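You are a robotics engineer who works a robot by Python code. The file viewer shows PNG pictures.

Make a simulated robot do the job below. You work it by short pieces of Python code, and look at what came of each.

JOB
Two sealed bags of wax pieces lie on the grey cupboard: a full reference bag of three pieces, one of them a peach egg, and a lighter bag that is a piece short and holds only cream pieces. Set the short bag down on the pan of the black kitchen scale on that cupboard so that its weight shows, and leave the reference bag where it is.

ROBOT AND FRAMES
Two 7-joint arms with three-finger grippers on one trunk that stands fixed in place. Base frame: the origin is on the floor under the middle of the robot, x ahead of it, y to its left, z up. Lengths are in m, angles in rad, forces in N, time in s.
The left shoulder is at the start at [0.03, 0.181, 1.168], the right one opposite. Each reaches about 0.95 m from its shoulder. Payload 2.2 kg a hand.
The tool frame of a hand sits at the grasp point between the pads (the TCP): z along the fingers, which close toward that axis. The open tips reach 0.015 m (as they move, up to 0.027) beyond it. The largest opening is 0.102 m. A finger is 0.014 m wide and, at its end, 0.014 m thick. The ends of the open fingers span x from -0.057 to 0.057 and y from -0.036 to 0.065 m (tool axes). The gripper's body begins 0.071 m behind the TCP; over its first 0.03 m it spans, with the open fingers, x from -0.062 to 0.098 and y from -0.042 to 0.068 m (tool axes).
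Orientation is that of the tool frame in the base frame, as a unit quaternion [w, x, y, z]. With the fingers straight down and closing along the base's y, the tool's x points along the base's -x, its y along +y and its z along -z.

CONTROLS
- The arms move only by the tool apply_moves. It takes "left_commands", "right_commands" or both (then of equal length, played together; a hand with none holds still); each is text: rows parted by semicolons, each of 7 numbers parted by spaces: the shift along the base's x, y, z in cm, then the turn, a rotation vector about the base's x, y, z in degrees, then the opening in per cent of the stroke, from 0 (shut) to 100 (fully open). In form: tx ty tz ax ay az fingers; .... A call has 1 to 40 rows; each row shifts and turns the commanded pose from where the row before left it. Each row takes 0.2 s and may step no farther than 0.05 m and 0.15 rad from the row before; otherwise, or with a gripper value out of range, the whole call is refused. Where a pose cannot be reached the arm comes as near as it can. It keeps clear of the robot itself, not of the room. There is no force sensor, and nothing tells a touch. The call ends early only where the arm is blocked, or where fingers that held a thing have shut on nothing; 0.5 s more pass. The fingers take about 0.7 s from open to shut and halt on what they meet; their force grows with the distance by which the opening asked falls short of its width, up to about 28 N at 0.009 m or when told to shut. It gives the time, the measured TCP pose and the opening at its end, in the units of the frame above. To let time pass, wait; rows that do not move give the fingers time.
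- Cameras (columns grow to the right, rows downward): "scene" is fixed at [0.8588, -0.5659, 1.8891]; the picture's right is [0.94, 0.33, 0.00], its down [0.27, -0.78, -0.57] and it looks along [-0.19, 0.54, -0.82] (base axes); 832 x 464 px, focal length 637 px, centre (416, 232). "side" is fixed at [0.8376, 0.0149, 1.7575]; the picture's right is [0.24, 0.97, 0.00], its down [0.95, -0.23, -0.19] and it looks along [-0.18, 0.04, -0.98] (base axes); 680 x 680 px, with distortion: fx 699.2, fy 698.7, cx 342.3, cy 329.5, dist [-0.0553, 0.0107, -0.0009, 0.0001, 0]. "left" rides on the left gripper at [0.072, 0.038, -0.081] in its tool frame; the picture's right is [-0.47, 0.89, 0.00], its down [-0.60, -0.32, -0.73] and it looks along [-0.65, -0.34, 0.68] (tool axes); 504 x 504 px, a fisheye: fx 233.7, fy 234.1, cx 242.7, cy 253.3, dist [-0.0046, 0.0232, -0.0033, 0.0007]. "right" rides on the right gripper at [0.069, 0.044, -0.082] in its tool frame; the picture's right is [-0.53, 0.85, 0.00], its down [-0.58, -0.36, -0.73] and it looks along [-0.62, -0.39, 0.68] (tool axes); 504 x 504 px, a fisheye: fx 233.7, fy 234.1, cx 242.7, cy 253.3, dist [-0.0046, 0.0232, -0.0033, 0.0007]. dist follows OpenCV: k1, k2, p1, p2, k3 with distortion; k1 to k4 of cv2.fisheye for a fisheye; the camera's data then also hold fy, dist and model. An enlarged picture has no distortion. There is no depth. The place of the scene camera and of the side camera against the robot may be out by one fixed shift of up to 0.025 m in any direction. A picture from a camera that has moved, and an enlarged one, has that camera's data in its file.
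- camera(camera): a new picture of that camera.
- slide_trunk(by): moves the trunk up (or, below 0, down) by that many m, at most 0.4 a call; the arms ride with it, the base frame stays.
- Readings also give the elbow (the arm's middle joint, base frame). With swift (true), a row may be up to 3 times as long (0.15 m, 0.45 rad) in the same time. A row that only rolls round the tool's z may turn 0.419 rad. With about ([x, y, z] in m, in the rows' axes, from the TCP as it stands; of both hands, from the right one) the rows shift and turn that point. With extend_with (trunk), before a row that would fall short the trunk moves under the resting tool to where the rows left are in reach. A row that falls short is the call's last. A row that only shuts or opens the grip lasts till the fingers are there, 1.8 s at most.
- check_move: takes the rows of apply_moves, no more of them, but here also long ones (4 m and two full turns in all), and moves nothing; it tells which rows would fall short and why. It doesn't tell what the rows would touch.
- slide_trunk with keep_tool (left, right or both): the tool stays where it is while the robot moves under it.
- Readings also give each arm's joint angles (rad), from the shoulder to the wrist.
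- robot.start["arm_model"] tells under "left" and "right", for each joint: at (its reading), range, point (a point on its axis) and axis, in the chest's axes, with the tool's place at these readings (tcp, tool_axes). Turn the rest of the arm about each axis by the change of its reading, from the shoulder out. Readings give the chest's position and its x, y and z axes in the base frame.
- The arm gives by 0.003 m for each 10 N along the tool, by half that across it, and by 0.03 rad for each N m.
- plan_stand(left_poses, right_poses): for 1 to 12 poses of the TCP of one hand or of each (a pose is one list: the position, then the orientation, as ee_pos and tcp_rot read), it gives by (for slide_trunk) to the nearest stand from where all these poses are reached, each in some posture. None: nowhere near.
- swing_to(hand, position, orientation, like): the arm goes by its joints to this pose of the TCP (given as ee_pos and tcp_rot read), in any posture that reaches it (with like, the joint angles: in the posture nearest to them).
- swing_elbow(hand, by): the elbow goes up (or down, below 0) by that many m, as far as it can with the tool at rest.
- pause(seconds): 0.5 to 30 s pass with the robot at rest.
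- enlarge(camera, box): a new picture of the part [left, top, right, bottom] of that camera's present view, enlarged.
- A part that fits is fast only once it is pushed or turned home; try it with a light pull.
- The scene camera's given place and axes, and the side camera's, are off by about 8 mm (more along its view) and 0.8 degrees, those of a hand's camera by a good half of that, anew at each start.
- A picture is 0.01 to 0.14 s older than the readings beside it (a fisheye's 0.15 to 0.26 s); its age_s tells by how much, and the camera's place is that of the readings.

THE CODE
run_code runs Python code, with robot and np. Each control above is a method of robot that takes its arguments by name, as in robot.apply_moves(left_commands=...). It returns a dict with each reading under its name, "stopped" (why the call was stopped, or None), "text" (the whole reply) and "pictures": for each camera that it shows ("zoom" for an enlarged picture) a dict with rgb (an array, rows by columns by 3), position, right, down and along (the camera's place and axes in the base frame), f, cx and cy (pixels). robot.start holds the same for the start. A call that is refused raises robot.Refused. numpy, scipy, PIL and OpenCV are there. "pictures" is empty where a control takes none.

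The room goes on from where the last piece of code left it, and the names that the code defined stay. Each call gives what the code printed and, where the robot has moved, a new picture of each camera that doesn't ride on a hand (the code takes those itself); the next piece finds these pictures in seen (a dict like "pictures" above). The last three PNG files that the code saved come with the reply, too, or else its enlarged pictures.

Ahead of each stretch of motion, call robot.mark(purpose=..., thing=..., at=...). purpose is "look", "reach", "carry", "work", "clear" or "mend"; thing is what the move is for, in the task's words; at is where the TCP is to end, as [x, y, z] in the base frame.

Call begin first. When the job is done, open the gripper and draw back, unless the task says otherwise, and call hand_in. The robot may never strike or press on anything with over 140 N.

Request:
begin()

```text
The code runs in /workdir/runs/start0.
time: 0.0
left_ee_pos: [0.6016, 0.3642, 1.0665]
left_tcp_rot: [0.001, 0.0, 1.0, 0.001]
left_grip_width: 0.1001
left_joint angles: [0.234, 0.656, -0.005, 1.302, -0.372, 1.136, -0.084]
left_elbow: [0.2786, 0.3326, 1.4062]
right_ee_pos: [0.523, -0.1211, 1.0842]
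right_tcp_rot: [0.002, 0.001, 1.0, 0.0]
right_grip_width: 0.0996
right_joint angles: [-0.223, 0.476, 0.098, 1.689, -0.414, 1.004, 0.469]
right_elbow: [0.2451, -0.2425, 1.4692]
trunk travel left (down, up): [-0.252, 0.288]
chest position: [-0.0042, -0.008, 1.1681]
chest axes: [[1.0, -0.0002, 0.0032], [0.0002, 1.0, 0.0064], [-0.0032, -0.0064, 1.0]]
at 0 s; pictures: scene, side
```

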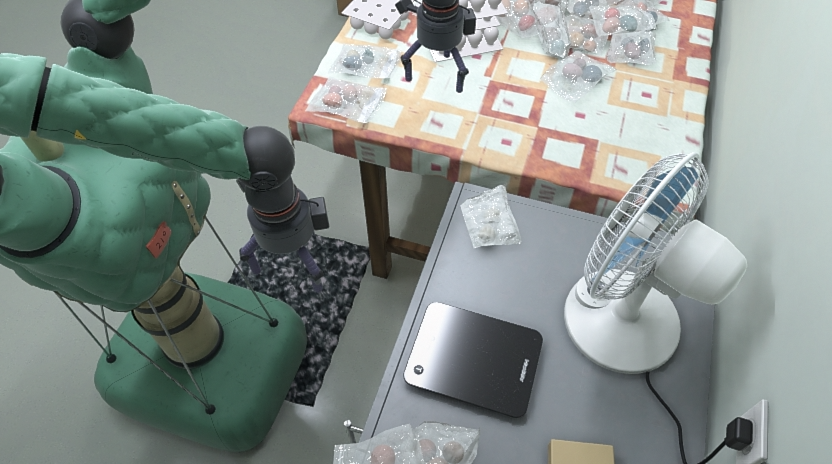

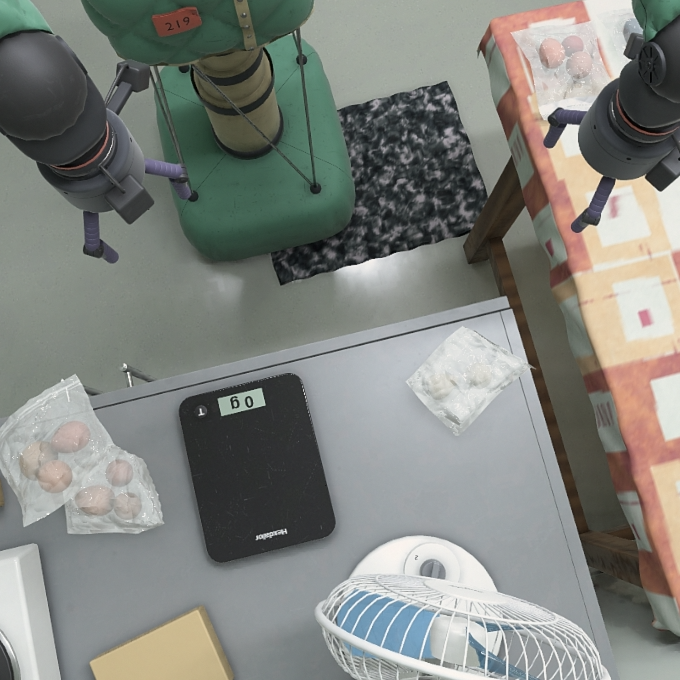

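```python
from PIL import Image
print(robot.start.keys())
for k,v in robot.start['pictures'].items():
    print(k,{a:b for a,b in v.items() if a!='rgb'})
print(robot.start['arm_model'])
r1=robot.enlarge(camera='side',box=[390,305,550,465])
r2=robot.enlarge(camera='side',box=[0,360,190,550])
r3=robot.enlarge(camera='scene',box=[440,170,540,260])
```

```text
dict_keys(['stopped', 'text', 'time', 'left_ee_pos', 'left_tcp_rot', 'left_grip_width', 'left_joint angles', 'left_elbow', 'right_ee_pos', 'right_tcp_rot', 'right_grip_width', 'right_joint angles', 'right_elbow', 'trunk travel left (down, up)', 'chest position', 'chest axes', 'pictures', 'arm_model'])
scene {'position': array([ 0.8588, -0.5659,  1.8891]), 'right': array([0.9439, 0.3304, 0.    ]), 'down': array([ 0.2719, -0.7768, -0.568 ]), 'along': array([-0.1876,  0.5361, -0.823 ]), 'f': 637.4, 'cx': 416.0, 'cy': 232.0, 'age_s': 0.107}
right {'position': array([ 0.4543, -0.0793,  1.1649]), 'right': array([0.5336, 0.8458, 0.001 ]), 'down': array([ 0.5767, -0.3648,  0.7309]), 'along': array([ 0.6185, -0.3895, -0.6824]), 'f': 233.7, 'cx': 242.7, 'cy': 253.3, 'fy': 234.1, 'dist': array([-0.0046,  0.0232, -0.0033,  0.0007]), 'model': 'fisheye', 'age_s': 0.157}
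left {'position': array([0.5302, 0.4027, 1.1471]), 'right': array([0.4653, 0.8852, 0.0015]), 'down': array([ 0.6029, -0.3182,  0.7317]), 'along': array([ 0.6481, -0.3395, -0.6817]), 'f': 233.7, 'cx': 242.7, 'cy': 253.3, 'fy': 234.1, 'dist': array([-0.0046,  0.0232, -0.0033,  0.0007]), 'model': 'fisheye', 'age_s': 0.246}
side {'position': array([0.8376, 0.0149, 1.7575]), 'right': array([0.2385, 0.9712, 0.    ]), 'down': array([ 0.9538, -0.2342, -0.1882]), 'along': array([-0.1828,  0.0449, -0.9821]), 'f': 699.2, 'cx': 342.3, 'cy': 329.5, 'fy': 698.7, 'dist': array([-0.0553,  0.0107, -0.0009,  0.0001,  0.    ]), 'model': 'radial', 'age_s': 0.064}
{'left': {'at': [0.23353, 0.65572, -0.00524, 1.30236, -0.37158, 1.13534, -0.08395], 'range': [[-2.25147, 2.25147], [-1.46608, 2.05949], [-0.45379, 1.65806], [0.03491, 2.56563], [-2.86234, 2.86234], [-2.00713, 2.00713], [-3.00197, 3.00197]], 'point': [[0.0332, 0.1302, -0.1582], [0.0337, 0.1887, -0.0012], [0.1452, 0.2652, 0.1283], [0.2853, 0.3402, 0.2343], [0.3989, 0.3635, 0.2189], [0.6107, 0.3802, 0.1185], [0.6103, 0.3794, 0.0485]], 'axis': [[0.003, 0.3489, 0.9372], [-0.2324, 0.9118, -0.3387], [-0.2324, 0.9118, -0.3387], [-0.2324, 0.9118, -0.3387], [-0.9014, -0.0711, 0.4271], [-0.0839, 0.9964, -0.0112], [0.005, 0.0116, 0.9999]], 'slides': [False, False, False, False, False, False, False], 'tcp': [0.6095, 0.3776, -0.11], 'tool_axes': [[-1.0, 0.0, 0.005], [-0.0001, 0.9999, -0.0116], [-0.005, -0.0116, -0.9999]]}, 'right': {'at': [-0.22288, 0.4756, 0.09739, 1.69018, -0.41277, 1.00269, 0.46897], 'range': [[-2.25147, 2.25147], [-1.46608, 2.05949], [-0.45379, 1.65806], [0.03491, 2.56563], [-2.86234, 2.86234], [-2.00713, 2.00713], [-3.00197, 3.00197]], 'point': [[0.0332, -0.1174, -0.1566], [0.0337, -0.1738, 0.0011], [0.1179, -0.2121, 0.1639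], [0.2485, -0.2303, 0.3021], [0.355, -0.1936, 0.271], [0.531, -0.1054, 0.1426], [0.5307, -0.1062, 0.0726]], 'axis': [[-0.003, 0.3369, -0.9415], [-0.22, 0.9182, 0.3293], [-0.22, 0.9182, 0.3293], [-0.22, 0.9182, 0.3293], [0.7489, 0.3753, -0.5462], [-0.4523, 0.8918, -0.0074], [-0.0054, -0.011, -0.9999]], 'slides': [False, False, False, False, False, False, False], 'tcp': [0.5298, -0.1079, -0.0859], 'tool_axes': [[-1.0, -0.0003, 0.0054], [-0.0003, 0.9999, -0.011], [-0.0054, -0.011, -0.9999]]}}
at 0 s; pictures: 002_zoom.png, 003_zoom.png, 004_zoom.png
```

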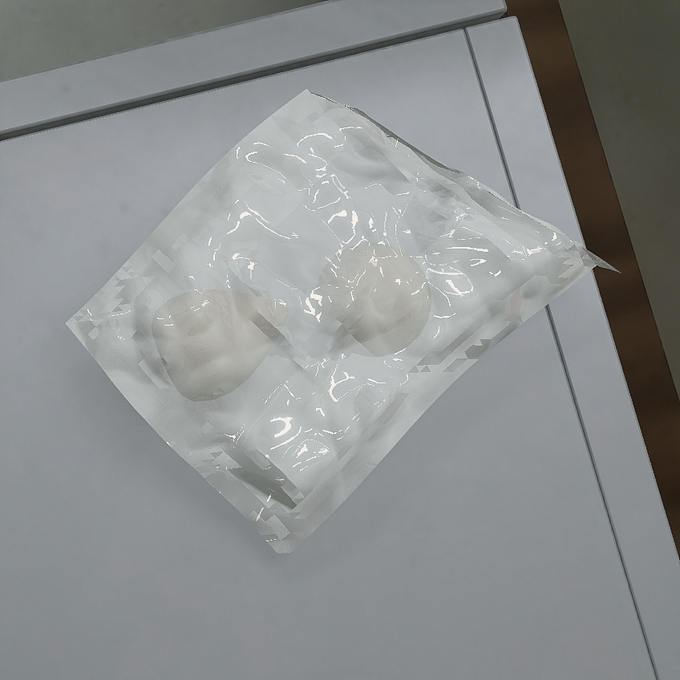

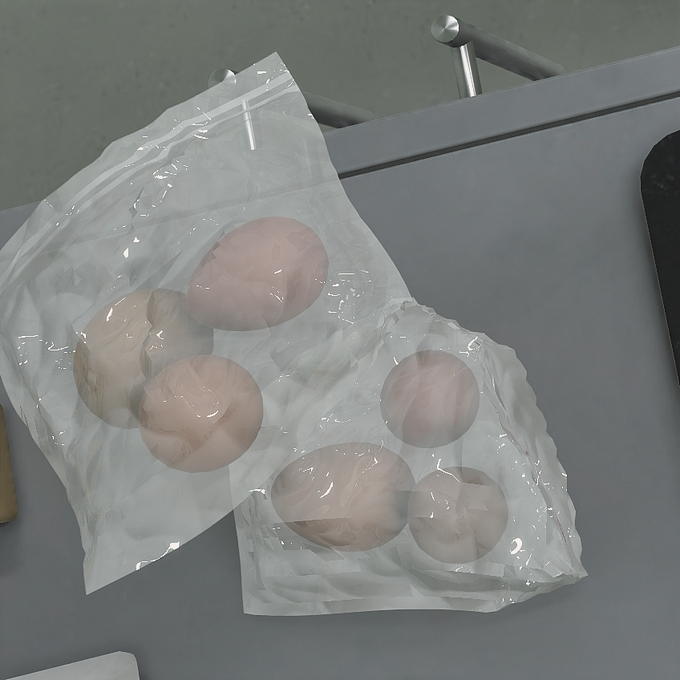

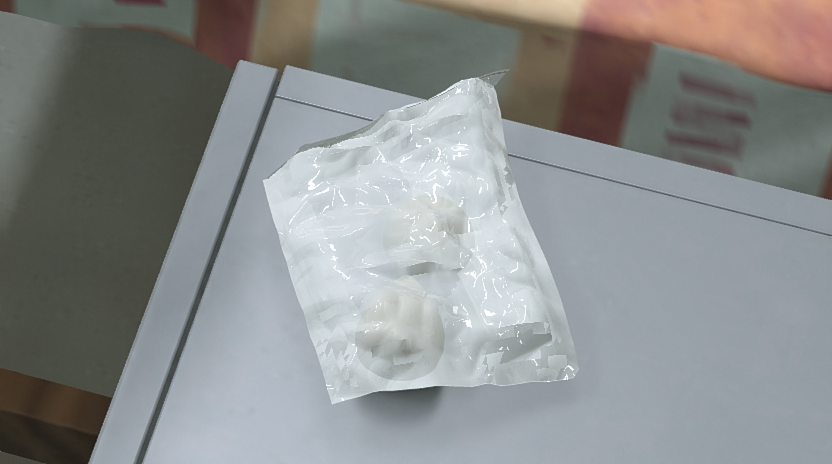

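```python
import cv2
def ray(p,u,v):
    f=p['f'];fy=p.get('fy',f)
    K=np.array([[f,0,p['cx']],[0,fy,p['cy']],[0,0,1.]])
    pt=np.array([[[u,v]]],float)
    m=p.get('model')
    if m=='fisheye': x,y=cv2.fisheye.undistortPoints(pt,K,np.array(p['dist'],float))[0,0]
    elif m=='radial': x,y=cv2.undistortPoints(pt,K,np.array(p['dist'],float))[0,0]
    else: x,y=(u-p['cx'])/f,(v-p['cy'])/fy
    d=np.array(p['right'])*x+np.array(p['down'])*y+np.array(p['along'])
    return np.array(p['position'],float),d/np.linalg.norm(d)
def tri(*rs):
    A=np.zeros((3,3));b=np.zeros(3)
    for o,d in rs:
        M=np.eye(3)-np.outer(d,d);A+=M;b+=M@o
    P=np.linalg.solve(A,b)
    return P.round(4),[round(float(np.linalg.norm(np.cross(P-o,d))),4) for o,d in rs]
def atz(r,z):
    o,d=r;return (o+d*(z-o[2])/d[2]).round(4)
def proj(p,P):
    d=np.array(P,float)-p['position']
    c=np.array([d@p['right'],d@p['down'],d@p['along']])
    f=p['f'];fy=p.get('fy',f)
    K=np.array([[f,0,p['cx']],[0,fy,p['cy']],[0,0,1.]])
    m=p.get('model')
    if m=='fisheye': return cv2.fisheye.projectPoints(c.reshape(1,1,3),np.zeros(3),np.zeros(3),K,np.array(p['dist'],float))[0][0,0]
    if m=='radial': return cv2.projectPoints(c.reshape(1,1,3),np.zeros(3),np.zeros(3),K,np.array(p['dist'],float))[0][0,0]
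    return np.array([f*c[0]/c[2]+p['cx'],fy*c[1]/c[2]+p['cy']])
Z1=r1['pictures']['zoom'];Z3=r3['pictures']['zoom']
print({a:b for a,b in Z1.items() if a!='rgb'})
for n,a,b in [('c1',(307,90),(264,180)),('c2',(66,323),(332,404)),('c3',(283,553),(577,376)),('c4',(620,272),(509,70)),('cup corner',(516,16),(286,66)),('cup groove',(466,28),(274,97)),('piece1',(208,342),(400,338)),('piece2',(375,300),(427,232))]:
    print(n,tri(ray(Z1,*a),ray(Z3,*b)))
S=robot.start['pictures']
r4=robot.enlarge(camera='side',box=[150,360,360,570])
r5=robot.enlarge(camera='scene',box=[370,290,580,430])
Image.fromarray(np.hstack([S['left']['rgb'],S['right']['rgb']])).save('hands.png')
Image.fromarray(r4['pictures']['zoom']['rgb']).save('a.png')
Image.fromarray(r5['pictures']['zoom']['rgb']).save('b.png')
```

```text
{'position': array([0.8376, 0.0149, 1.7575]), 'right': array([0.2385, 0.9712, 0.    ]), 'down': array([ 0.9538, -0.2342, -0.1882]), 'along': array([-0.1828,  0.0449, -0.9821]), 'f': 2944.6, 'cx': -201.1, 'cy': 103.8, 'age_s': 0.064}
c1 (array([0.6914, 0.216 , 0.8335]), [0.0085, 0.0085])
c2 (array([0.7465, 0.1218, 0.8342]), [0.0075, 0.0075])
c3 (array([0.8318, 0.1694, 0.8292]), [0.0075, 0.0075])
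c4 (array([0.772 , 0.2909, 0.8499]), [0.0091, 0.0091])
cup corner (array([0.6792, 0.2954, 0.8081]), [0.0094, 0.0094])
cup groove (array([0.6791, 0.2784, 0.8072]), [0.0094, 0.0094])
piece1 (array([0.7623, 0.1646, 0.8275]), [0.0077, 0.0077])
piece2 (array([0.76  , 0.2203, 0.824 ]), [0.0094, 0.0094])
at 0 s; pictures: hands.png, a.png, b.png
```

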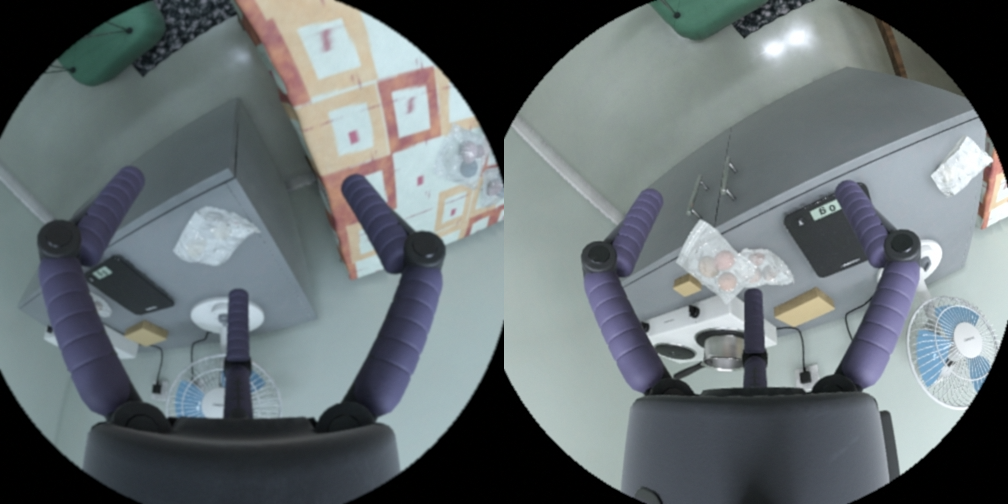

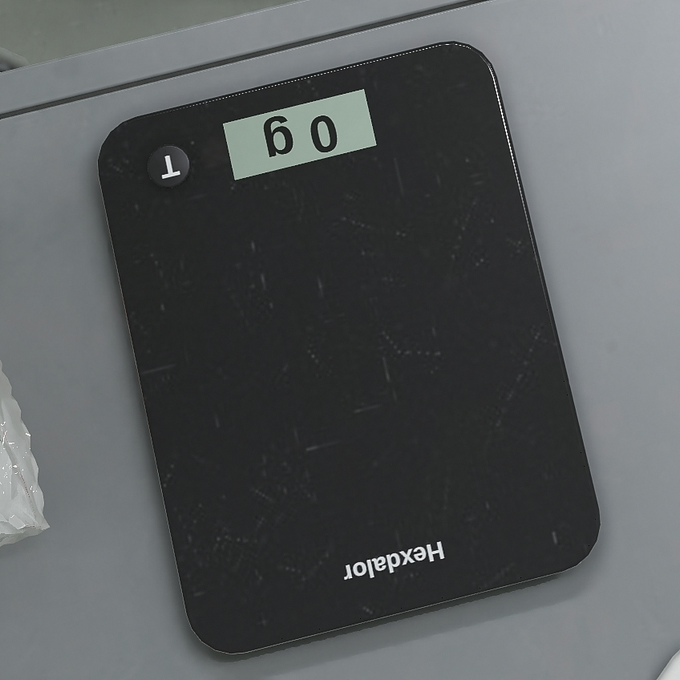

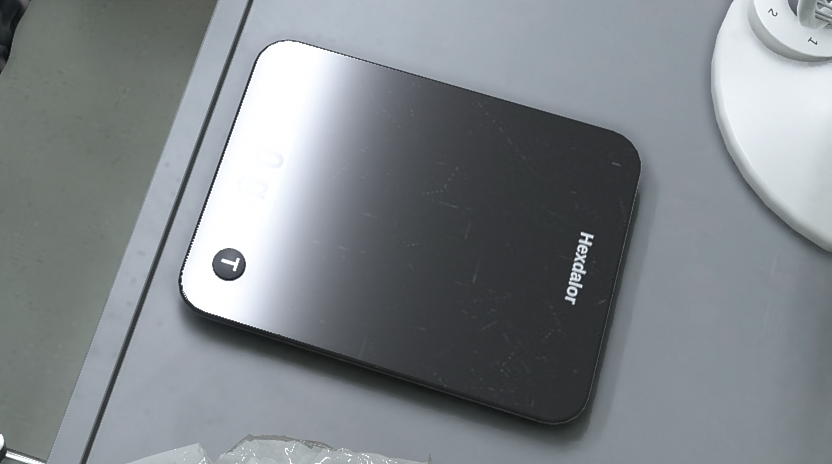

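```python
Z4=r4['pictures']['zoom'];Z5=r5['pictures']['zoom']
r6=robot.enlarge(camera='left',box=[150,150,280,280]);Z6=r6['pictures']['zoom']
r7=robot.enlarge(camera='right',box=[390,100,500,210]);Z7=r7['pictures']['zoom']
r8=robot.enlarge(camera='right',box=[265,170,385,290]);Z8=r8['pictures']['zoom']
for Z in (Z6,Z7,Z8): print({a:b for a,b in Z.items() if a!='rgb'},Z['rgb'].shape)
```

```text
{'position': array([0.5302, 0.4027, 1.1471]), 'right': array([0.4653, 0.8852, 0.0015]), 'down': array([ 0.6029, -0.3182,  0.7317]), 'along': array([ 0.6481, -0.3395, -0.6817]), 'f': 809.6, 'cx': 364.3, 'cy': 405.7, 'age_s': 0.246} (504, 504, 3)
{'position': array([ 0.4543, -0.0793,  1.1649]), 'right': array([0.5336, 0.8458, 0.001 ]), 'down': array([ 0.5767, -0.3648,  0.7309]), 'along': array([ 0.6185, -0.3895, -0.6824]), 'f': 261.4, 'cx': -56.8, 'cy': 560.5, 'age_s': 0.157} (504, 504, 3)
{'position': array([ 0.4543, -0.0793,  1.1649]), 'right': array([0.5336, 0.8458, 0.001 ]), 'down': array([ 0.5767, -0.3648,  0.7309]), 'along': array([ 0.6185, -0.3895, -0.6824]), 'f': 792.8, 'cx': -76.5, 'cy': 349.6, 'age_s': 0.157} (504, 504, 3)
at 0 s; pictures: 007_zoom.png, 008_zoom.png, 009_zoom.png
```

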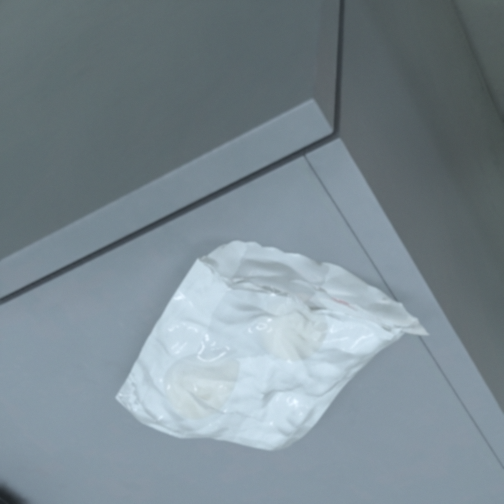

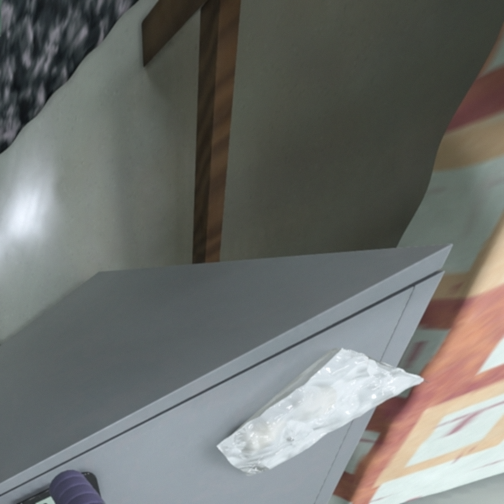

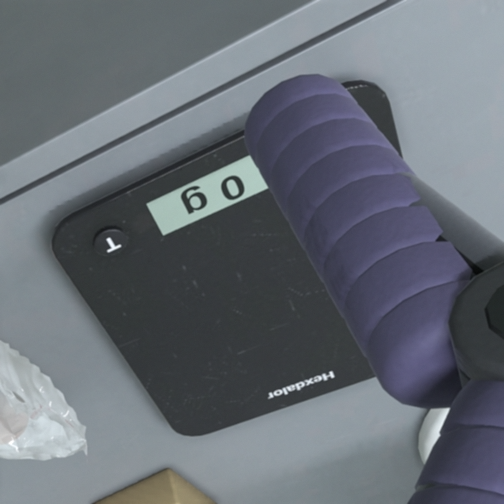

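```python
r9=robot.enlarge(camera='left',box=[80,240,190,350]);Z9=r9['pictures']['zoom']
r10=robot.enlarge(camera='side',box=[520,90,680,250]);Z10=r10['pictures']['zoom']
r11=robot.enlarge(camera='scene',box=[370,0,510,110]);Z11=r11['pictures']['zoom']
```

```text
at 0 s; pictures: 010_zoom.png, 011_zoom.png, 012_zoom.png
```

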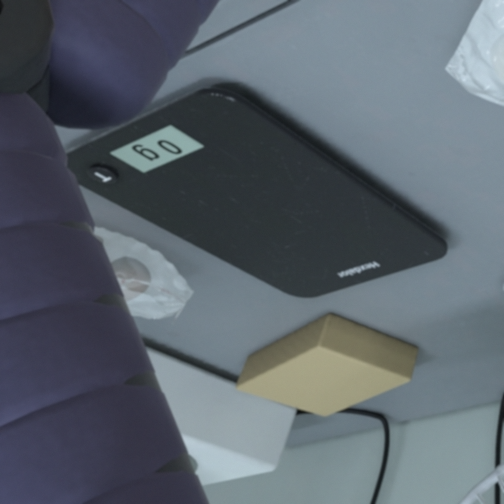

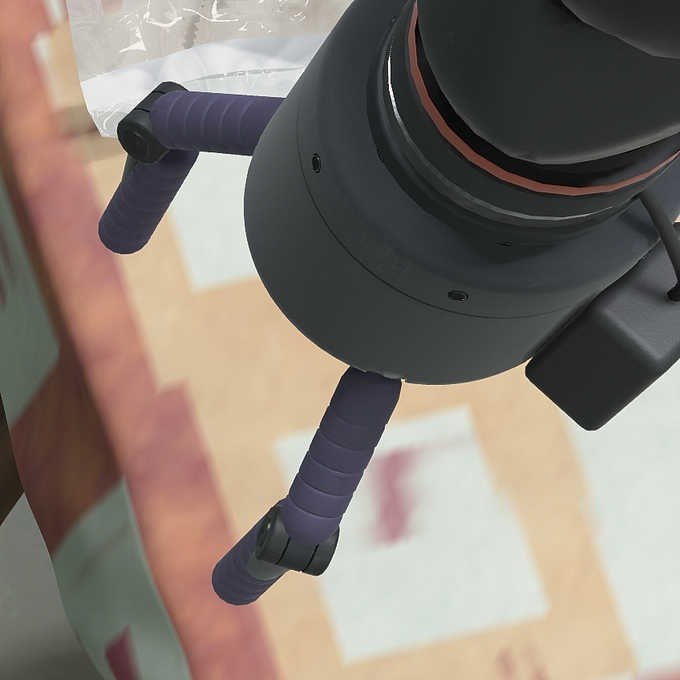

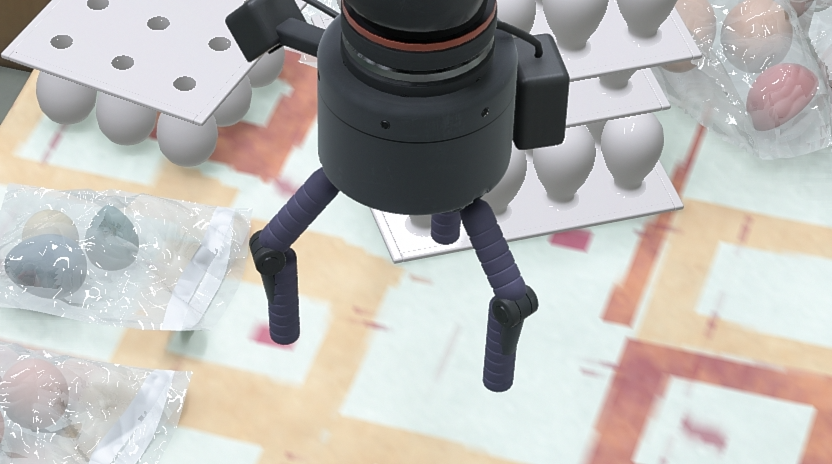

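```python
r12=robot.enlarge(camera='side',box=[30,90,230,290]);Z12=r12['pictures']['zoom']
r13=robot.enlarge(camera='scene',box=[210,180,370,310]);Z13=r13['pictures']['zoom']
r14=robot.enlarge(camera='scene',box=[520,130,800,390]);Z14=r14['pictures']['zoom']
```

```text
at 0 s; pictures: 013_zoom.png, 014_zoom.png, 015_zoom.png
```

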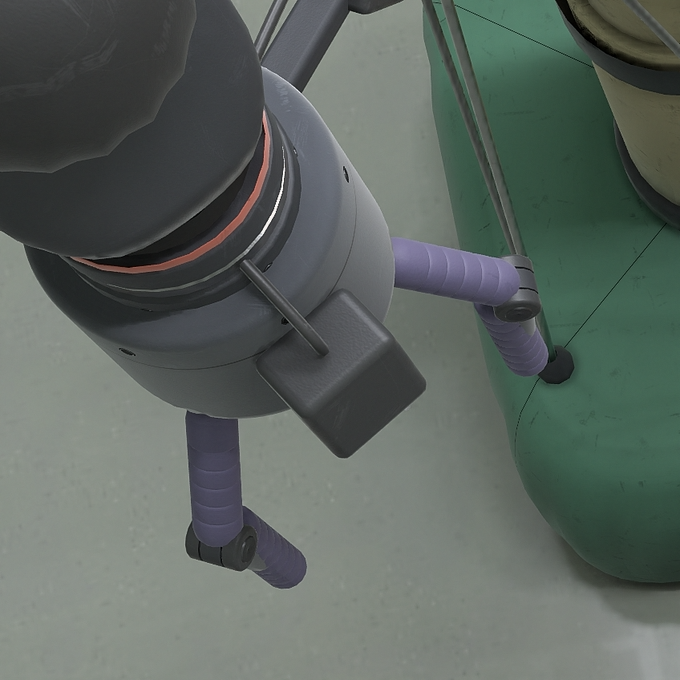

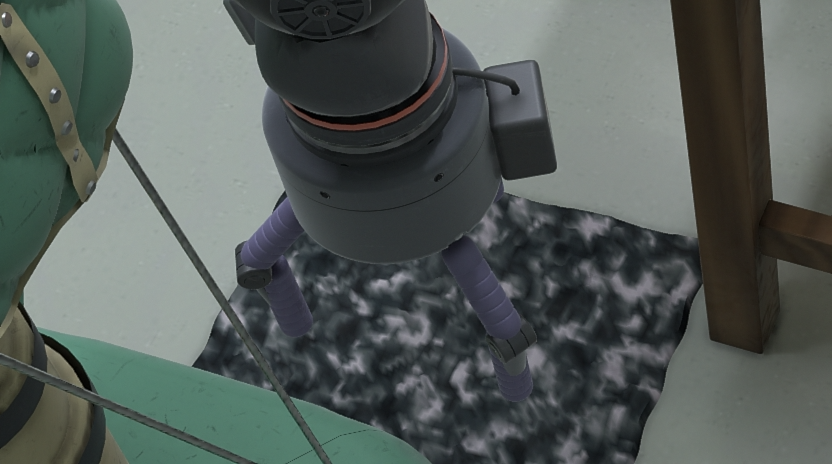

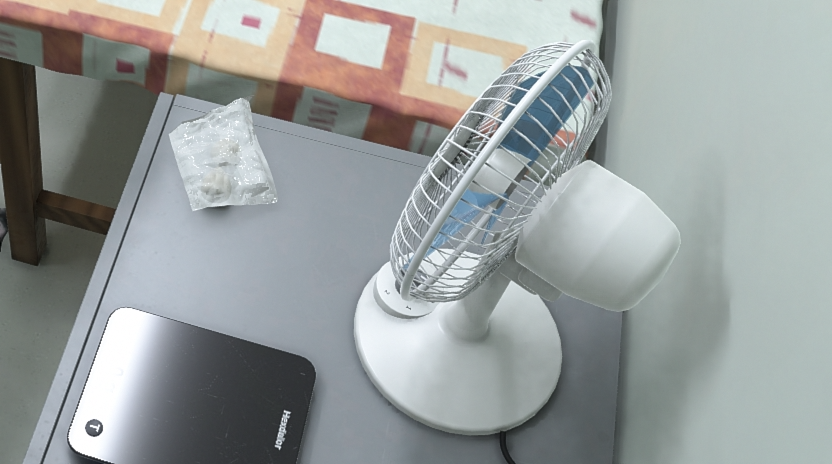

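```python
from scipy.optimize import least_squares
from scipy.spatial.transform import Rotation as Rot
def Rq(q): return Rot.from_quat([q[1],q[2],q[3],q[0]])
st=robot.start
TL=(np.array(st['left_ee_pos']),Rq(st['left_tcp_rot']));TR=(np.array(st['right_ee_pos']),Rq(st['right_tcp_rot']))
obs=[] # name, cam, pic, uv, toolpose
def add(n,*l):
    for cam,p,uv in l: obs.append((n,cam,p,uv,{'left':TL,'right':TR}.get(cam)))
add('cupc',('side',Z1,(516,16)),('scene',Z3,(286,66)),('left',Z6,(340,139)),('right',Z7,(444,271)))
add('cupg',('side',Z1,(466,28)),('scene',Z3,(274,97)),('left',Z6,(304,154)),('right',Z7,(414,286)))
add('door',('scene',Z3,(240,61)),('left',Z6,(314,99)),('right',Z7,(452,243)))
add('c1',('side',Z1,(307,90)),('scene',Z3,(264,180)),('left',Z6,(198,259)),('right',Z7,(340,349)))
add('c2',('side',Z1,(66,323)),('scene',Z3,(332,404)),('left',Z6,(116,398)),('right',Z7,(217,446)))
add('c3',('side',Z1,(283,553)),('scene',Z3,(577,376)))
add('c4',('side',Z1,(620,272)),('scene',Z3,(509,70)),('left',Z6,(429,335)),('right',Z7,(424,380)))
add('T',('side',Z4,(169,166)),('scene',Z5,(229,264)),('right',Z8,(111,244)),('left',Z9,(102,175)))
add('d1',('side',Z4,(223,124)),('right',Z8,(146,204)),('left',Z9,(110,152)))
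add('d2',('side',Z4,(235,180)),('right',Z8,(163,235)),('left',Z9,(143,173)))
add('d3',('side',Z4,(364,89)),('left',Z9,(170,125)))
add('d4',('side',Z4,(377,145)),('left',Z9,(204,146)))
add('H',('side',Z4,(437,551)),('scene',Z5,(587,238)),('right',Z8,(328,376)),('left',Z9,(375,265)))
add('r',('side',Z4,(347,572)),('scene',Z5,(570,302)),('right',Z8,(271,395)),('left',Z9,(340,275)))
add('LA',('side',Z10,(122,232)),('scene',Z11,(285,333)),('left',S['left'],(130,180)))
add('LB',('side',Z10,(237,582)),('scene',Z11,(498,380)),('left',S['left'],(239,298)))
add('LC',('scene',Z11,(445,232)),('left',S['left'],(356,187)))
add('RA',('scene',Z13,(296,322)),('right',S['right'],(147,200)))
add('RB',('side',Z12,(284,567)),('scene',Z13,(516,386)),('right',S['right'],(250,298)))
add('RC',('side',Z12,(527,356)),('right',S['right'],(345,193)))
tips={'A':[.050,-.029,.009],'B':[-.050,-.029,.009],'C':[0,.058,.009]}
known={h+k:T[0]+T[1].apply(v) for h,T in (('L',TL),('R',TR)) for k,v in tips.items()}
cams=['side','scene','left','right']
def cray(x,cam,p,uv,T=None):
    o,d=ray(p,*uv);i=cams.index(cam)
    t=x[6*i:6*i+3];w=x[6*i+3:6*i+6]
    if cam in('side','scene'): t=t+x[24:27]
    else: t=T[1].apply(t);w=T[1].apply(w)
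    return o+t,Rot.from_rotvec(w).apply(d)
def BA():
    names=sorted({o[0] for o in obs})
    P0=np.array([tri(*[ray(o[2],*o[3]) for o in obs if o[0]==n])[0] for n in names])
    def res(x):
        P=x[27:].reshape(-1,3);r=[]
        for n,cam,p,uv,T in obs:
            o,d=cray(x,cam,p,uv,T);v=P[names.index(n)]-o
            s=0.0015 if n in known else 0.0008
            r+=list(np.cross(v,d)/s)
        for i in range(4):
            k=1 if i<2 else .55
            r+=list(x[6*i:6*i+3]/(.006*k))+list(x[6*i+3:6*i+6]/(.009*k))
        r+=list(x[24:27]/.012)
        for n,v in known.items(): r+=list((P[names.index(n)]-v)/.002)
        return np.array(r)
    sol=least_squares(res,np.r_[np.zeros(27),P0.ravel()],loss='soft_l1',x_scale=.01)
    cov=np.linalg.inv(sol.jac.T@sol.jac);sd=np.sqrt(np.diag(cov))[27:].reshape(-1,3)
    P=sol.x[27:].reshape(-1,3)
    print('cost',sol.cost);print(sol.x[:24].reshape(4,6).round(4),sol.x[24:27].round(4))
    for n,p,s in zip(names,P,sd):
        print(n,p.round(4),s.round(4),[round(1000*float(np.linalg.norm(np.cross(p-cray(sol.x,*o[1:])[0],cray(sol.x,*o[1:])[1]))),1) for o in obs if o[0]==n], (p-known[n]).round(4) if n in known else '')
    return sol.x,dict(zip(names,P))
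X,PT=BA()
```

```text
cost 18.123042675415125
[[-0.0008  0.0004  0.0036 -0.0023  0.0013  0.0038]
 [ 0.0002  0.0023 -0.0017 -0.0013  0.0001 -0.0172]
 [-0.0039 -0.0026  0.0041 -0.0004  0.002  -0.0033]
 [ 0.0075  0.0018 -0.0048 -0.0118 -0.0017  0.0036]] [-0.0023  0.0192  0.0066]
H [ 0.9003 -0.0599  0.8434] [0.0021 0.0017 0.0023] [0.2, 0.3, 0.5, 0.4] 
LA [0.5512 0.3351 1.0569] [0.0013 0.0014 0.0015] [0.5, 0.2, 0.4] [-0.0004 -0.0001 -0.0005]
LB [0.6519 0.3352 1.0579] [0.0013 0.0014 0.0014] [0.4, 0.5, 0.8] [0.0003 0.     0.0004]
LC [0.6006 0.4228 1.0576] [0.0015 0.0016 0.0016] [0.3, 0.4] [-0.001   0.0006 -0.    ]
RA [ 0.4733 -0.15    1.0746] [0.0014 0.0015 0.0016] [0.5, 0.3] [ 0.0003 -0.     -0.0004]
RB [ 0.574  -0.1503  1.0761] [0.0015 0.0014 0.0015] [0.4, 0.3, 0.8] [ 0.001  -0.0001  0.0007]
RC [ 0.5232 -0.0635  1.0749] [0.0014 0.0014 0.0016] [0.2, 0.4] [ 0.0001 -0.0004 -0.0003]
T [ 0.7249 -0.1334  0.8446] [0.0017 0.0016 0.0022] [0.1, 0.0, 0.4, 0.4] 
c1 [0.6955 0.2322 0.8465] [0.0014 0.0014 0.0019] [0.2, 0.6, 0.3, 0.8] 
c2 [0.7495 0.1391 0.8459] [0.0015 0.0014 0.0019] [0.2, 0.2, 0.2, 0.3] 
c3 [0.8346 0.188  0.8354] [0.0018 0.0018 0.0033] [0.2, 0.2] 
c4 [0.7754 0.3093 0.8562] [0.0017 0.0016 0.0023] [0.2, 0.8, 1.2, 2.8] 
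cupc [0.6843 0.3103 0.8238] [0.0015 0.0015 0.0022] [0.1, 0.4, 0.2, 0.3] 
cupg [0.684  0.2931 0.8234] [0.0015 0.0015 0.0021] [0.3, 0.3, 0.6, 0.6] 
d1 [ 0.7128 -0.1087  0.8421] [0.0017 0.0016 0.0022] [0.0, 0.2, 0.2] 
d2 [ 0.7365 -0.1085  0.8431] [0.0018 0.0016 0.0023] [0.2, 0.4, 0.3] 
d3 [ 0.7123 -0.0488  0.8424] [0.0017 0.0016 0.0022] [0.1, 0.1] 
d4 [ 0.7363 -0.0485  0.8424] [0.0017 0.0016 0.0023] [0.0, 0.0] 
door [0.6646 0.3089 0.821 ] [0.0015 0.0015 0.0022] [0.2, 0.2, 0.3] 
r [ 0.8997 -0.0963  0.8431] [0.0021 0.0018 0.0024] [0.2, 0.6, 0.8, 0.2]
at 0 s; pictures: none, as the robot has not moved
```

```python
def enh(p,name,scale=1.5,lo=90,hi=240):
    im=p['rgb'].astype(float);im=np.clip((im-lo)/(hi-lo),0,1)*255
    im=cv2.resize(im.astype(np.uint8),None,fx=scale,fy=scale,interpolation=cv2.INTER_CUBIC)
    Image.fromarray(im).save(name)
Za=robot.enlarge(camera='side',box=[403,315,538,450])['pictures']['zoom']
Zb=robot.enlarge(camera='left',box=[168,190,264,286])['pictures']['zoom']
Zc=robot.enlarge(camera='right',box=[420,130,494,204])['pictures']['zoom']
enh(Za,'a.png',1.5);enh(Zb,'b.png',2);enh(Zc,'c.png',2,hi=255)
```

```text
at 0 s; pictures: a.png, b.png, c.png
```

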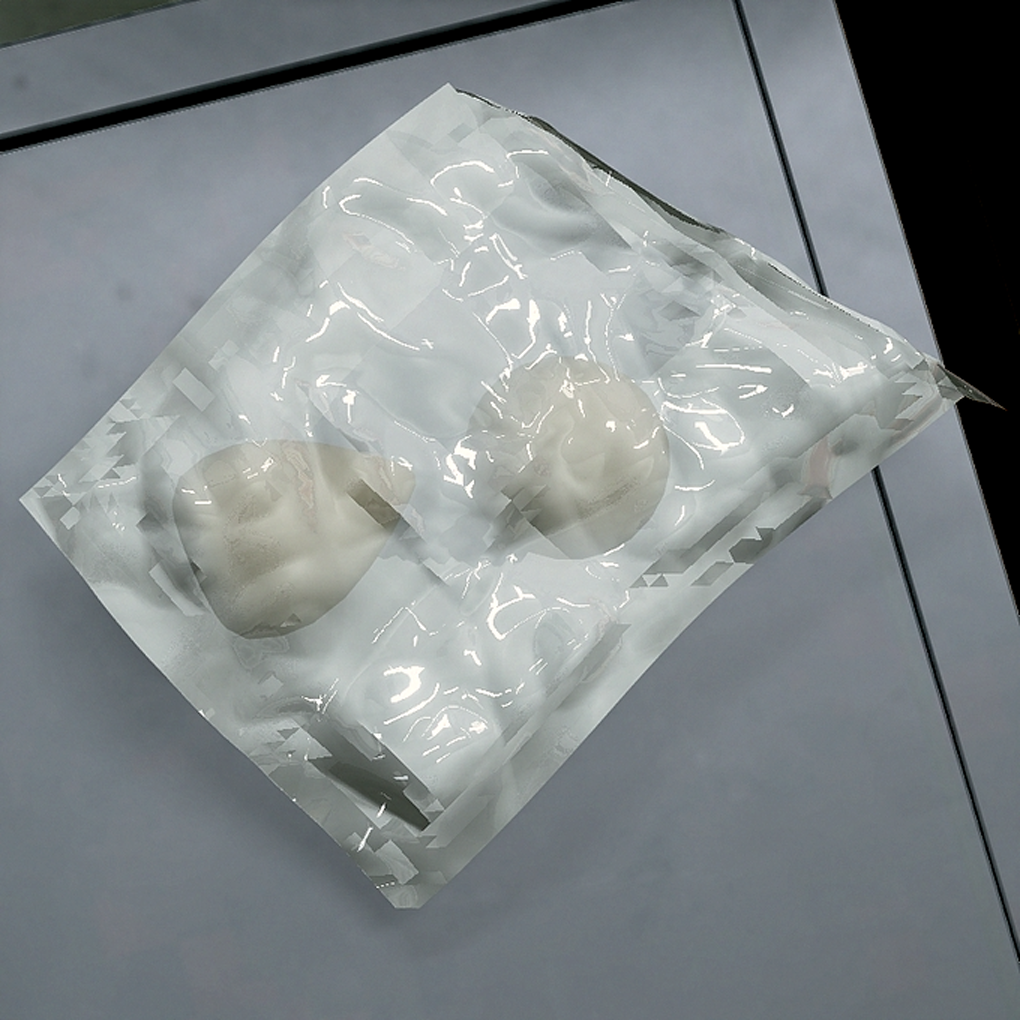

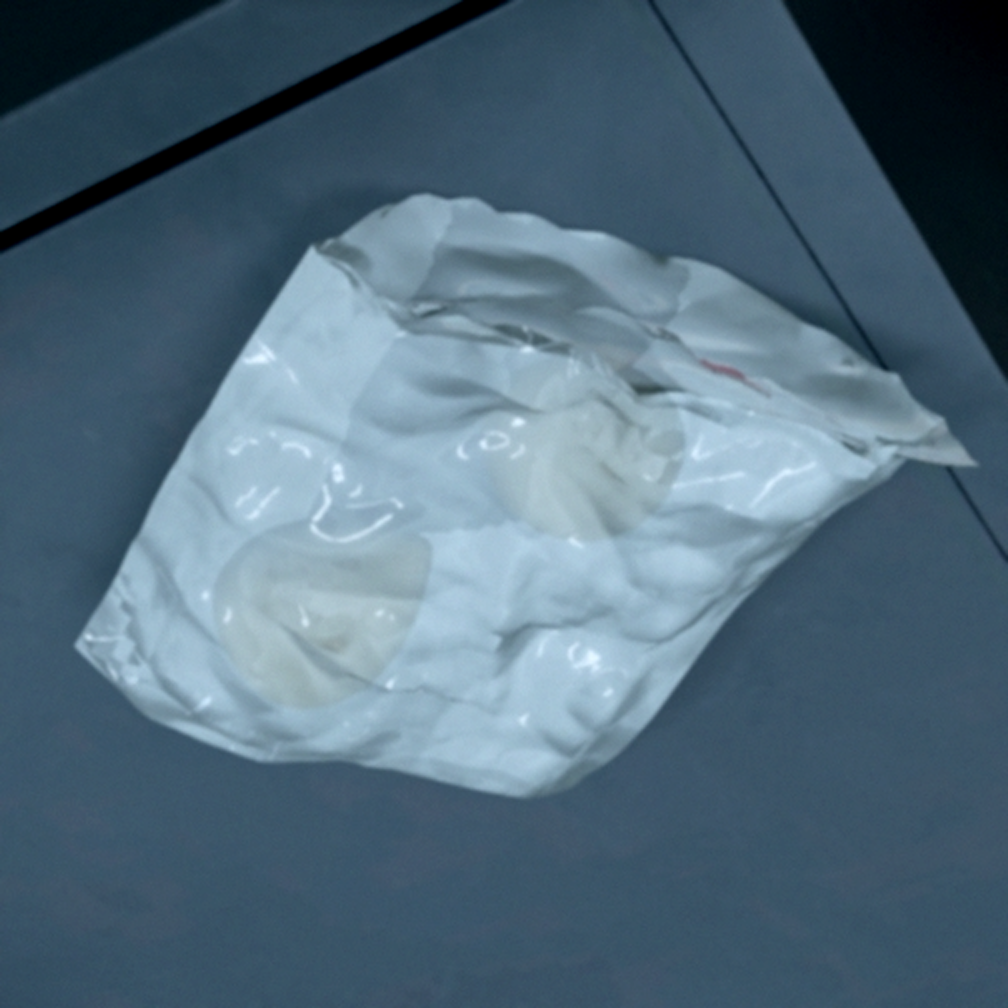

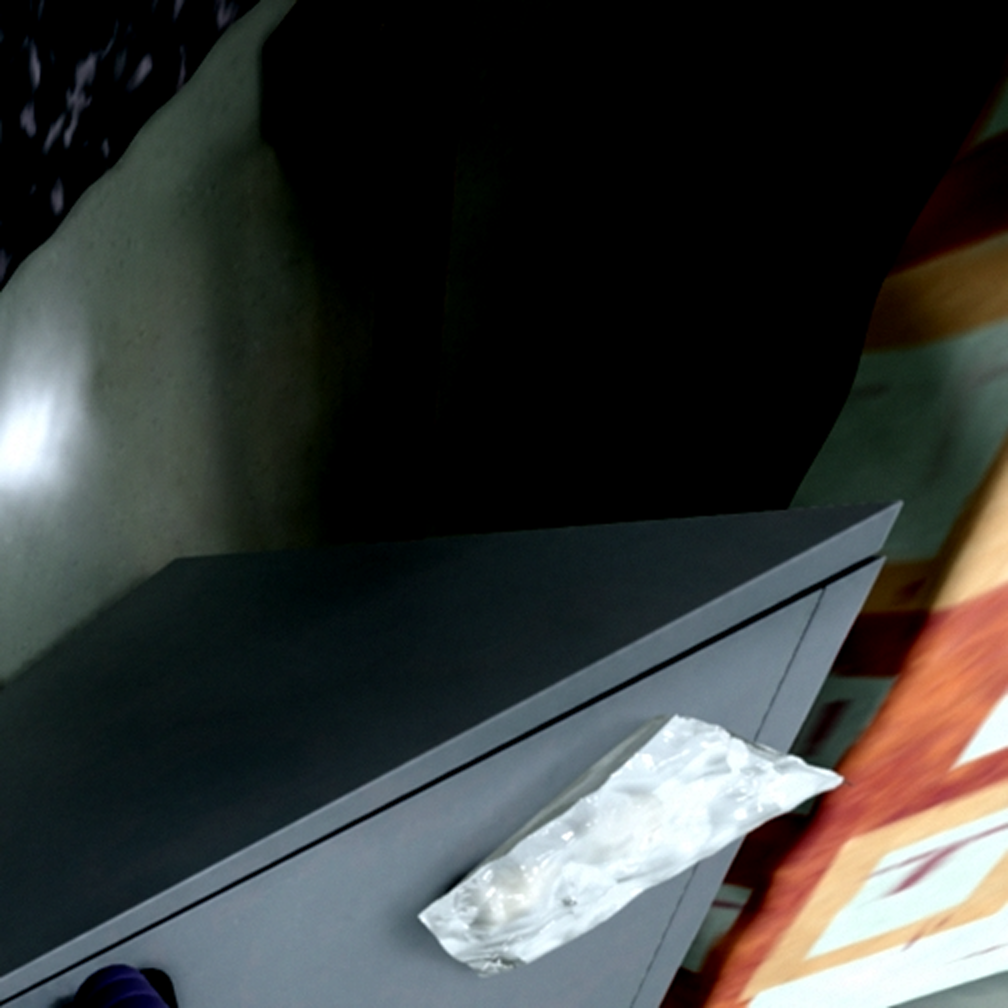

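```python
Zd=robot.enlarge(camera='right',box=[165,205,295,335])['pictures']['zoom']
Ze=robot.enlarge(camera='scene',box=[325,374,487,464])['pictures']['zoom']
Zf=robot.enlarge(camera='scene',box=[490,0,680,106])['pictures']['zoom']
enh(Zd,'a.png',2,lo=40,hi=255);enh(Ze,'b.png',1.5,lo=40,hi=255);enh(Zf,'c.png',1.5,lo=40,hi=255)
```

```text
at 0 s; pictures: a.png, b.png, c.png
```

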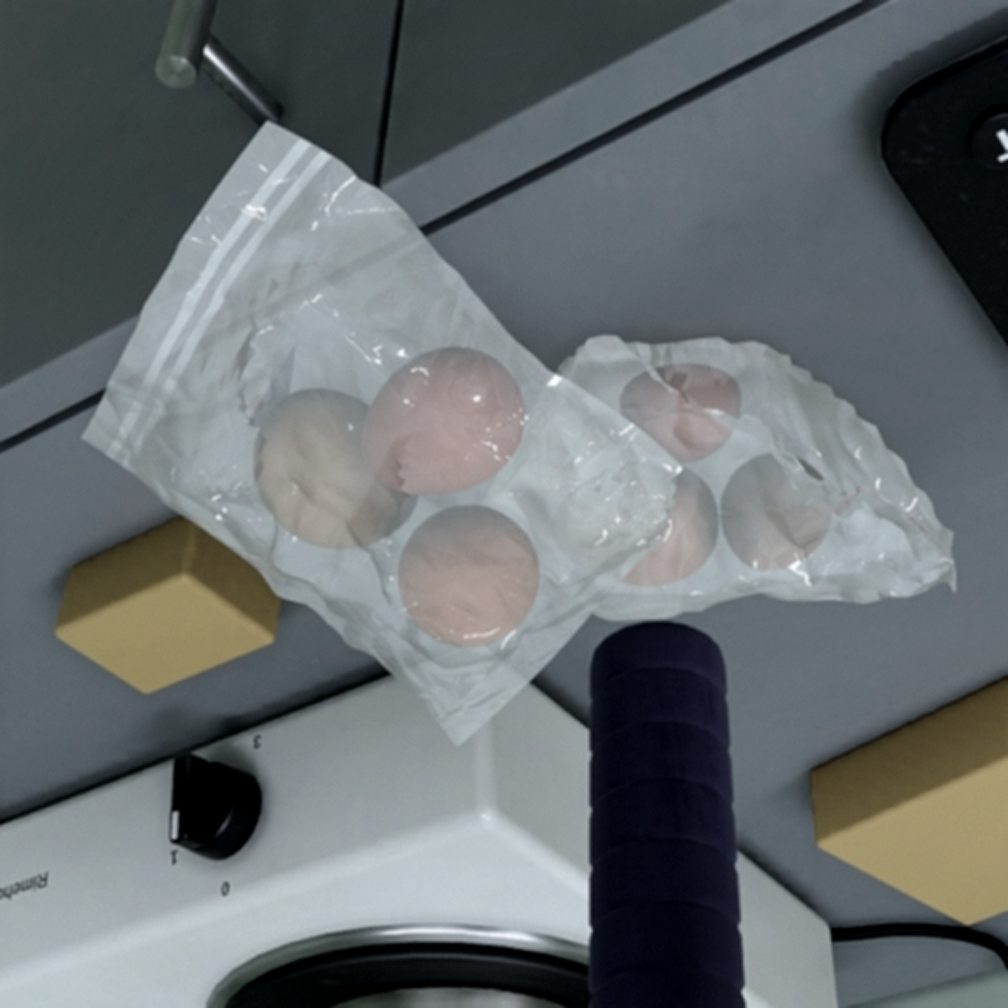

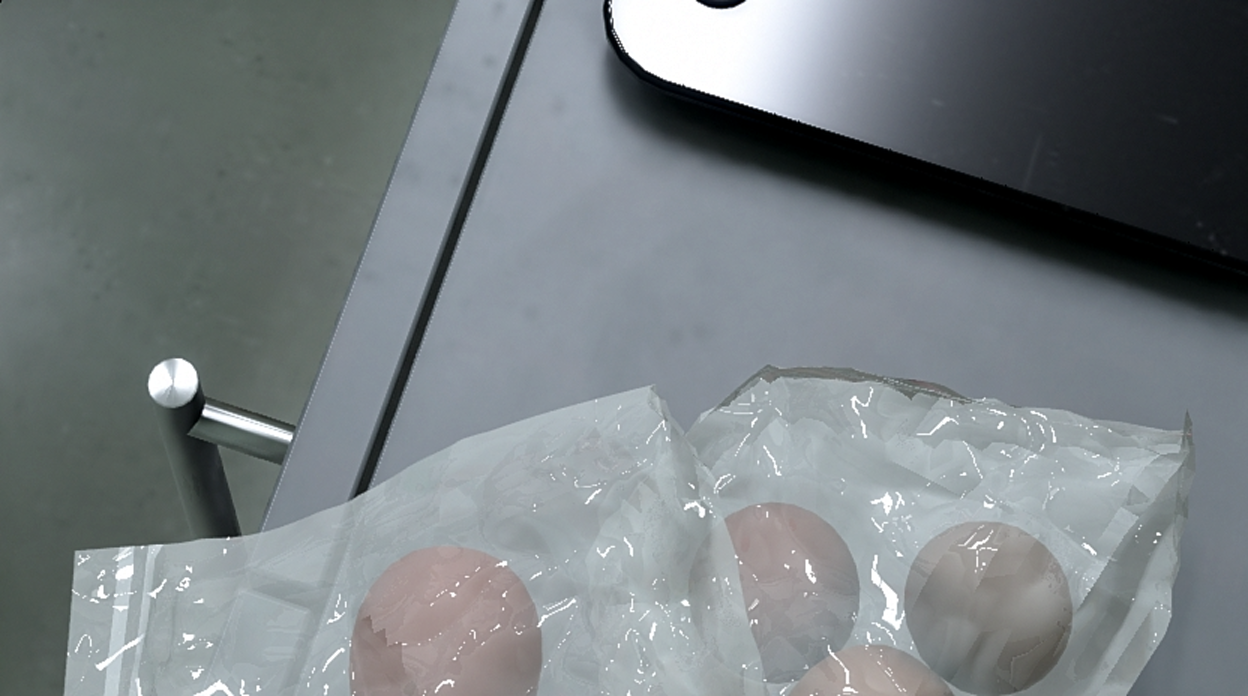

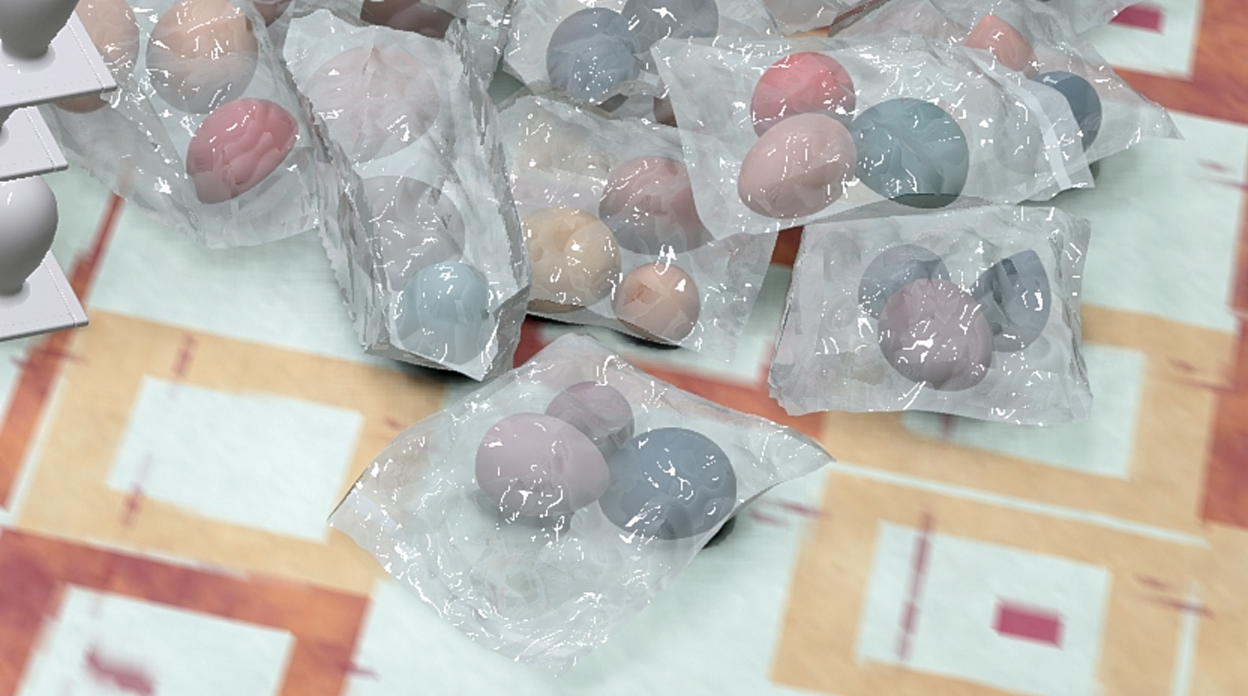

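```python
def CR(cam,p,uv,T=None):
    return cray(X,cam,p,uv,T or {'left':TL,'right':TR}.get(cam))
def cpic(cam,p,T=None):
    T=T or {'left':TL,'right':TR}.get(cam)
    i=cams.index(cam);t=X[6*i:6*i+3];w=X[6*i+3:6*i+6]
    if cam in('side','scene'): t=t+X[24:27]
    else: t=T[1].apply(t);w=T[1].apply(w)
    q=dict(p);R=Rot.from_rotvec(w);q['position']=np.array(p['position'])+t
    for k in('right','down','along'): q[k]=R.apply(np.array(p[k]))
    return q
def projN(p,P):
    d=np.asarray(P,float)-p['position'];c=np.stack([d@p['right'],d@p['down'],d@p['along']],-1)
    f=p['f'];fy=p.get('fy',f);K=np.array([[f,0,p['cx']],[0,fy,p['cy']],[0,0,1.]]);m=p.get('model')
    if m=='fisheye': return cv2.fisheye.projectPoints(c.reshape(-1,1,3),np.zeros(3),np.zeros(3),K,np.array(p['dist'],float))[0].reshape(c.shape[:-1]+(2,))
    if m=='radial': return cv2.projectPoints(c.reshape(-1,1,3),np.zeros(3),np.zeros(3),K,np.array(p['dist'],float))[0].reshape(c.shape[:-1]+(2,))
    return np.stack([f*c[...,0]/c[...,2]+p['cx'],fy*c[...,1]/c[...,2]+p['cy']],-1)
def ortho(p,z,x0,x1,y0,y1,s=5000,grid=.02):
    # columns = +y, rows = +x
    xs=np.arange(x0,x1,1/s);ys=np.arange(y0,y1,1/s)
    G=np.stack(list(np.meshgrid(xs,ys,indexing='ij'))+[np.full((len(xs),len(ys)),z)],-1)
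    uv=projN(p,G).astype(np.float32)
    im=cv2.remap(p['rgb'],uv[...,0],uv[...,1],cv2.INTER_CUBIC)
    for x in np.arange(np.ceil(x0/grid)*grid,x1,grid):
        r=int((x-x0)*s);cv2.line(im,(0,r),(im.shape[1],r),(255,255,0),1);cv2.putText(im,'%.2f'%x,(2,r-2),0,.45,(255,0,0),1)
    for y in np.arange(np.ceil(y0/grid)*grid,y1,grid):
        c=int((y-y0)*s);cv2.line(im,(c,0),(c,im.shape[0]),(255,255,0),1);cv2.putText(im,'%.2f'%y,(c+2,12),0,.45,(255,0,0),1)
    return im
Image.fromarray(ortho(cpic('side',Z1),.846,.65,.86,.12,.33)).save('a.png')
Z2=r2['pictures']['zoom']
h=lambda u,v,s=2:(u/s,v/s)
print('big zip corner',tri(CR('side',Z2,(276,52)),CR('right',Zd,h(268,123)),CR('scene',Ze,h(75,551,1.5))))
print('big corner over ref',tri(CR('side',Z2,(412,298)),CR('right',Zd,h(682,468)),CR('scene',Ze,h(652,386,1.5))))
print('big corner far',tri(CR('side',Z2,(86,595)),CR('right',Zd,h(458,745))))
print('big pink',tri(CR('side',Z2,(258,273)),CR('right',Zd,h(445,420))))
print('big tan',tri(CR('side',Z2,(143,355)),CR('right',Zd,h(335,468))))
print('big peach',tri(CR('side',Z2,(201,413)),CR('right',Zd,h(468,576))))
print('ref pink',tri(CR('side',Z2,(430,398)),CR('right',Zd,h(680,410)),CR('scene',Ze,h(775,592,1.5))))
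print('ref tan',tri(CR('side',Z2,(458,514)),CR('right',Zd,h(775,510)),CR('scene',Ze,h(988,608,1.5))))
print('ref tip',tri(CR('side',Z2,(588,575)),CR('right',Zd,h(955,592)),CR('scene',Ze,h(1188,410,1.5))))
print('p1',tri(CR('side',Za,h(280,535,1.5)),CR('left',Zb,h(318,612)),CR('scene',Z3,(400,338))))
print('p2',tri(CR('side',Za,h(568,457,1.5)),CR('left',Zb,h(585,450)),CR('scene',Z3,(427,236))))
for uv in [(420,194),(480,200),(600,232),(700,260),(800,318),(895,376),(945,420)]:
    print(uv,[atz(CR('left',Zb,h(*uv)),z) for z in(.824,.835)])
```

```text
big zip corner (array([ 0.6319, -0.2948,  0.8248]), [0.0005, 0.0005, 0.0001])
big corner over ref (array([ 0.7448, -0.2405,  0.8864]), [0.0005, 0.0004, 0.0003])
big corner far (array([ 0.8194, -0.3676,  0.8903]), [0.0007, 0.0007])
big pink (array([ 0.7197, -0.3019,  0.8591]), [0.0014, 0.0014])
big tan (array([ 0.737 , -0.3571,  0.8386]), [0.0009, 0.0009])
big peach (array([ 0.7658, -0.3255,  0.8741]), [0.0004, 0.0004])
ref pink (array([ 0.7777, -0.2576,  0.8326]), [0.0004, 0.0001, 0.0003])
ref tan (array([ 0.822 , -0.2505,  0.8448]), [0.0005, 0.0003, 0.0003])
ref tip (array([ 0.8526, -0.2052,  0.8726]), [0.0043, 0.0034, 0.0016])
p1 (array([0.766 , 0.1813, 0.8409]), [0.0013, 0.0006, 0.0012])
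p2 (array([0.7633, 0.239 , 0.8295]), [0.0006, 0.0005, 0.0008])
(420, 194) [array([0.7069, 0.2416, 0.824 ]), array([0.701 , 0.2471, 0.835 ])]
(480, 200) [array([0.7125, 0.2497, 0.824 ]), array([0.7064, 0.2549, 0.835 ])]
(600, 232) [array([0.7272, 0.264 , 0.824 ]), array([0.7206, 0.2687, 0.835 ])]
(700, 260) [array([0.74 , 0.276, 0.824]), array([0.7329, 0.2802, 0.835 ])]
(800, 318) [array([0.7588, 0.2853, 0.824 ]), array([0.7511, 0.2892, 0.835 ])]
(895, 376) [array([0.7781, 0.2942, 0.824 ]), array([0.7697, 0.2979, 0.835 ])]
(945, 420) [array([0.7915, 0.2978, 0.824 ]), array([0.7826, 0.3013, 0.835 ])]
at 0 s; pictures: a.png
```

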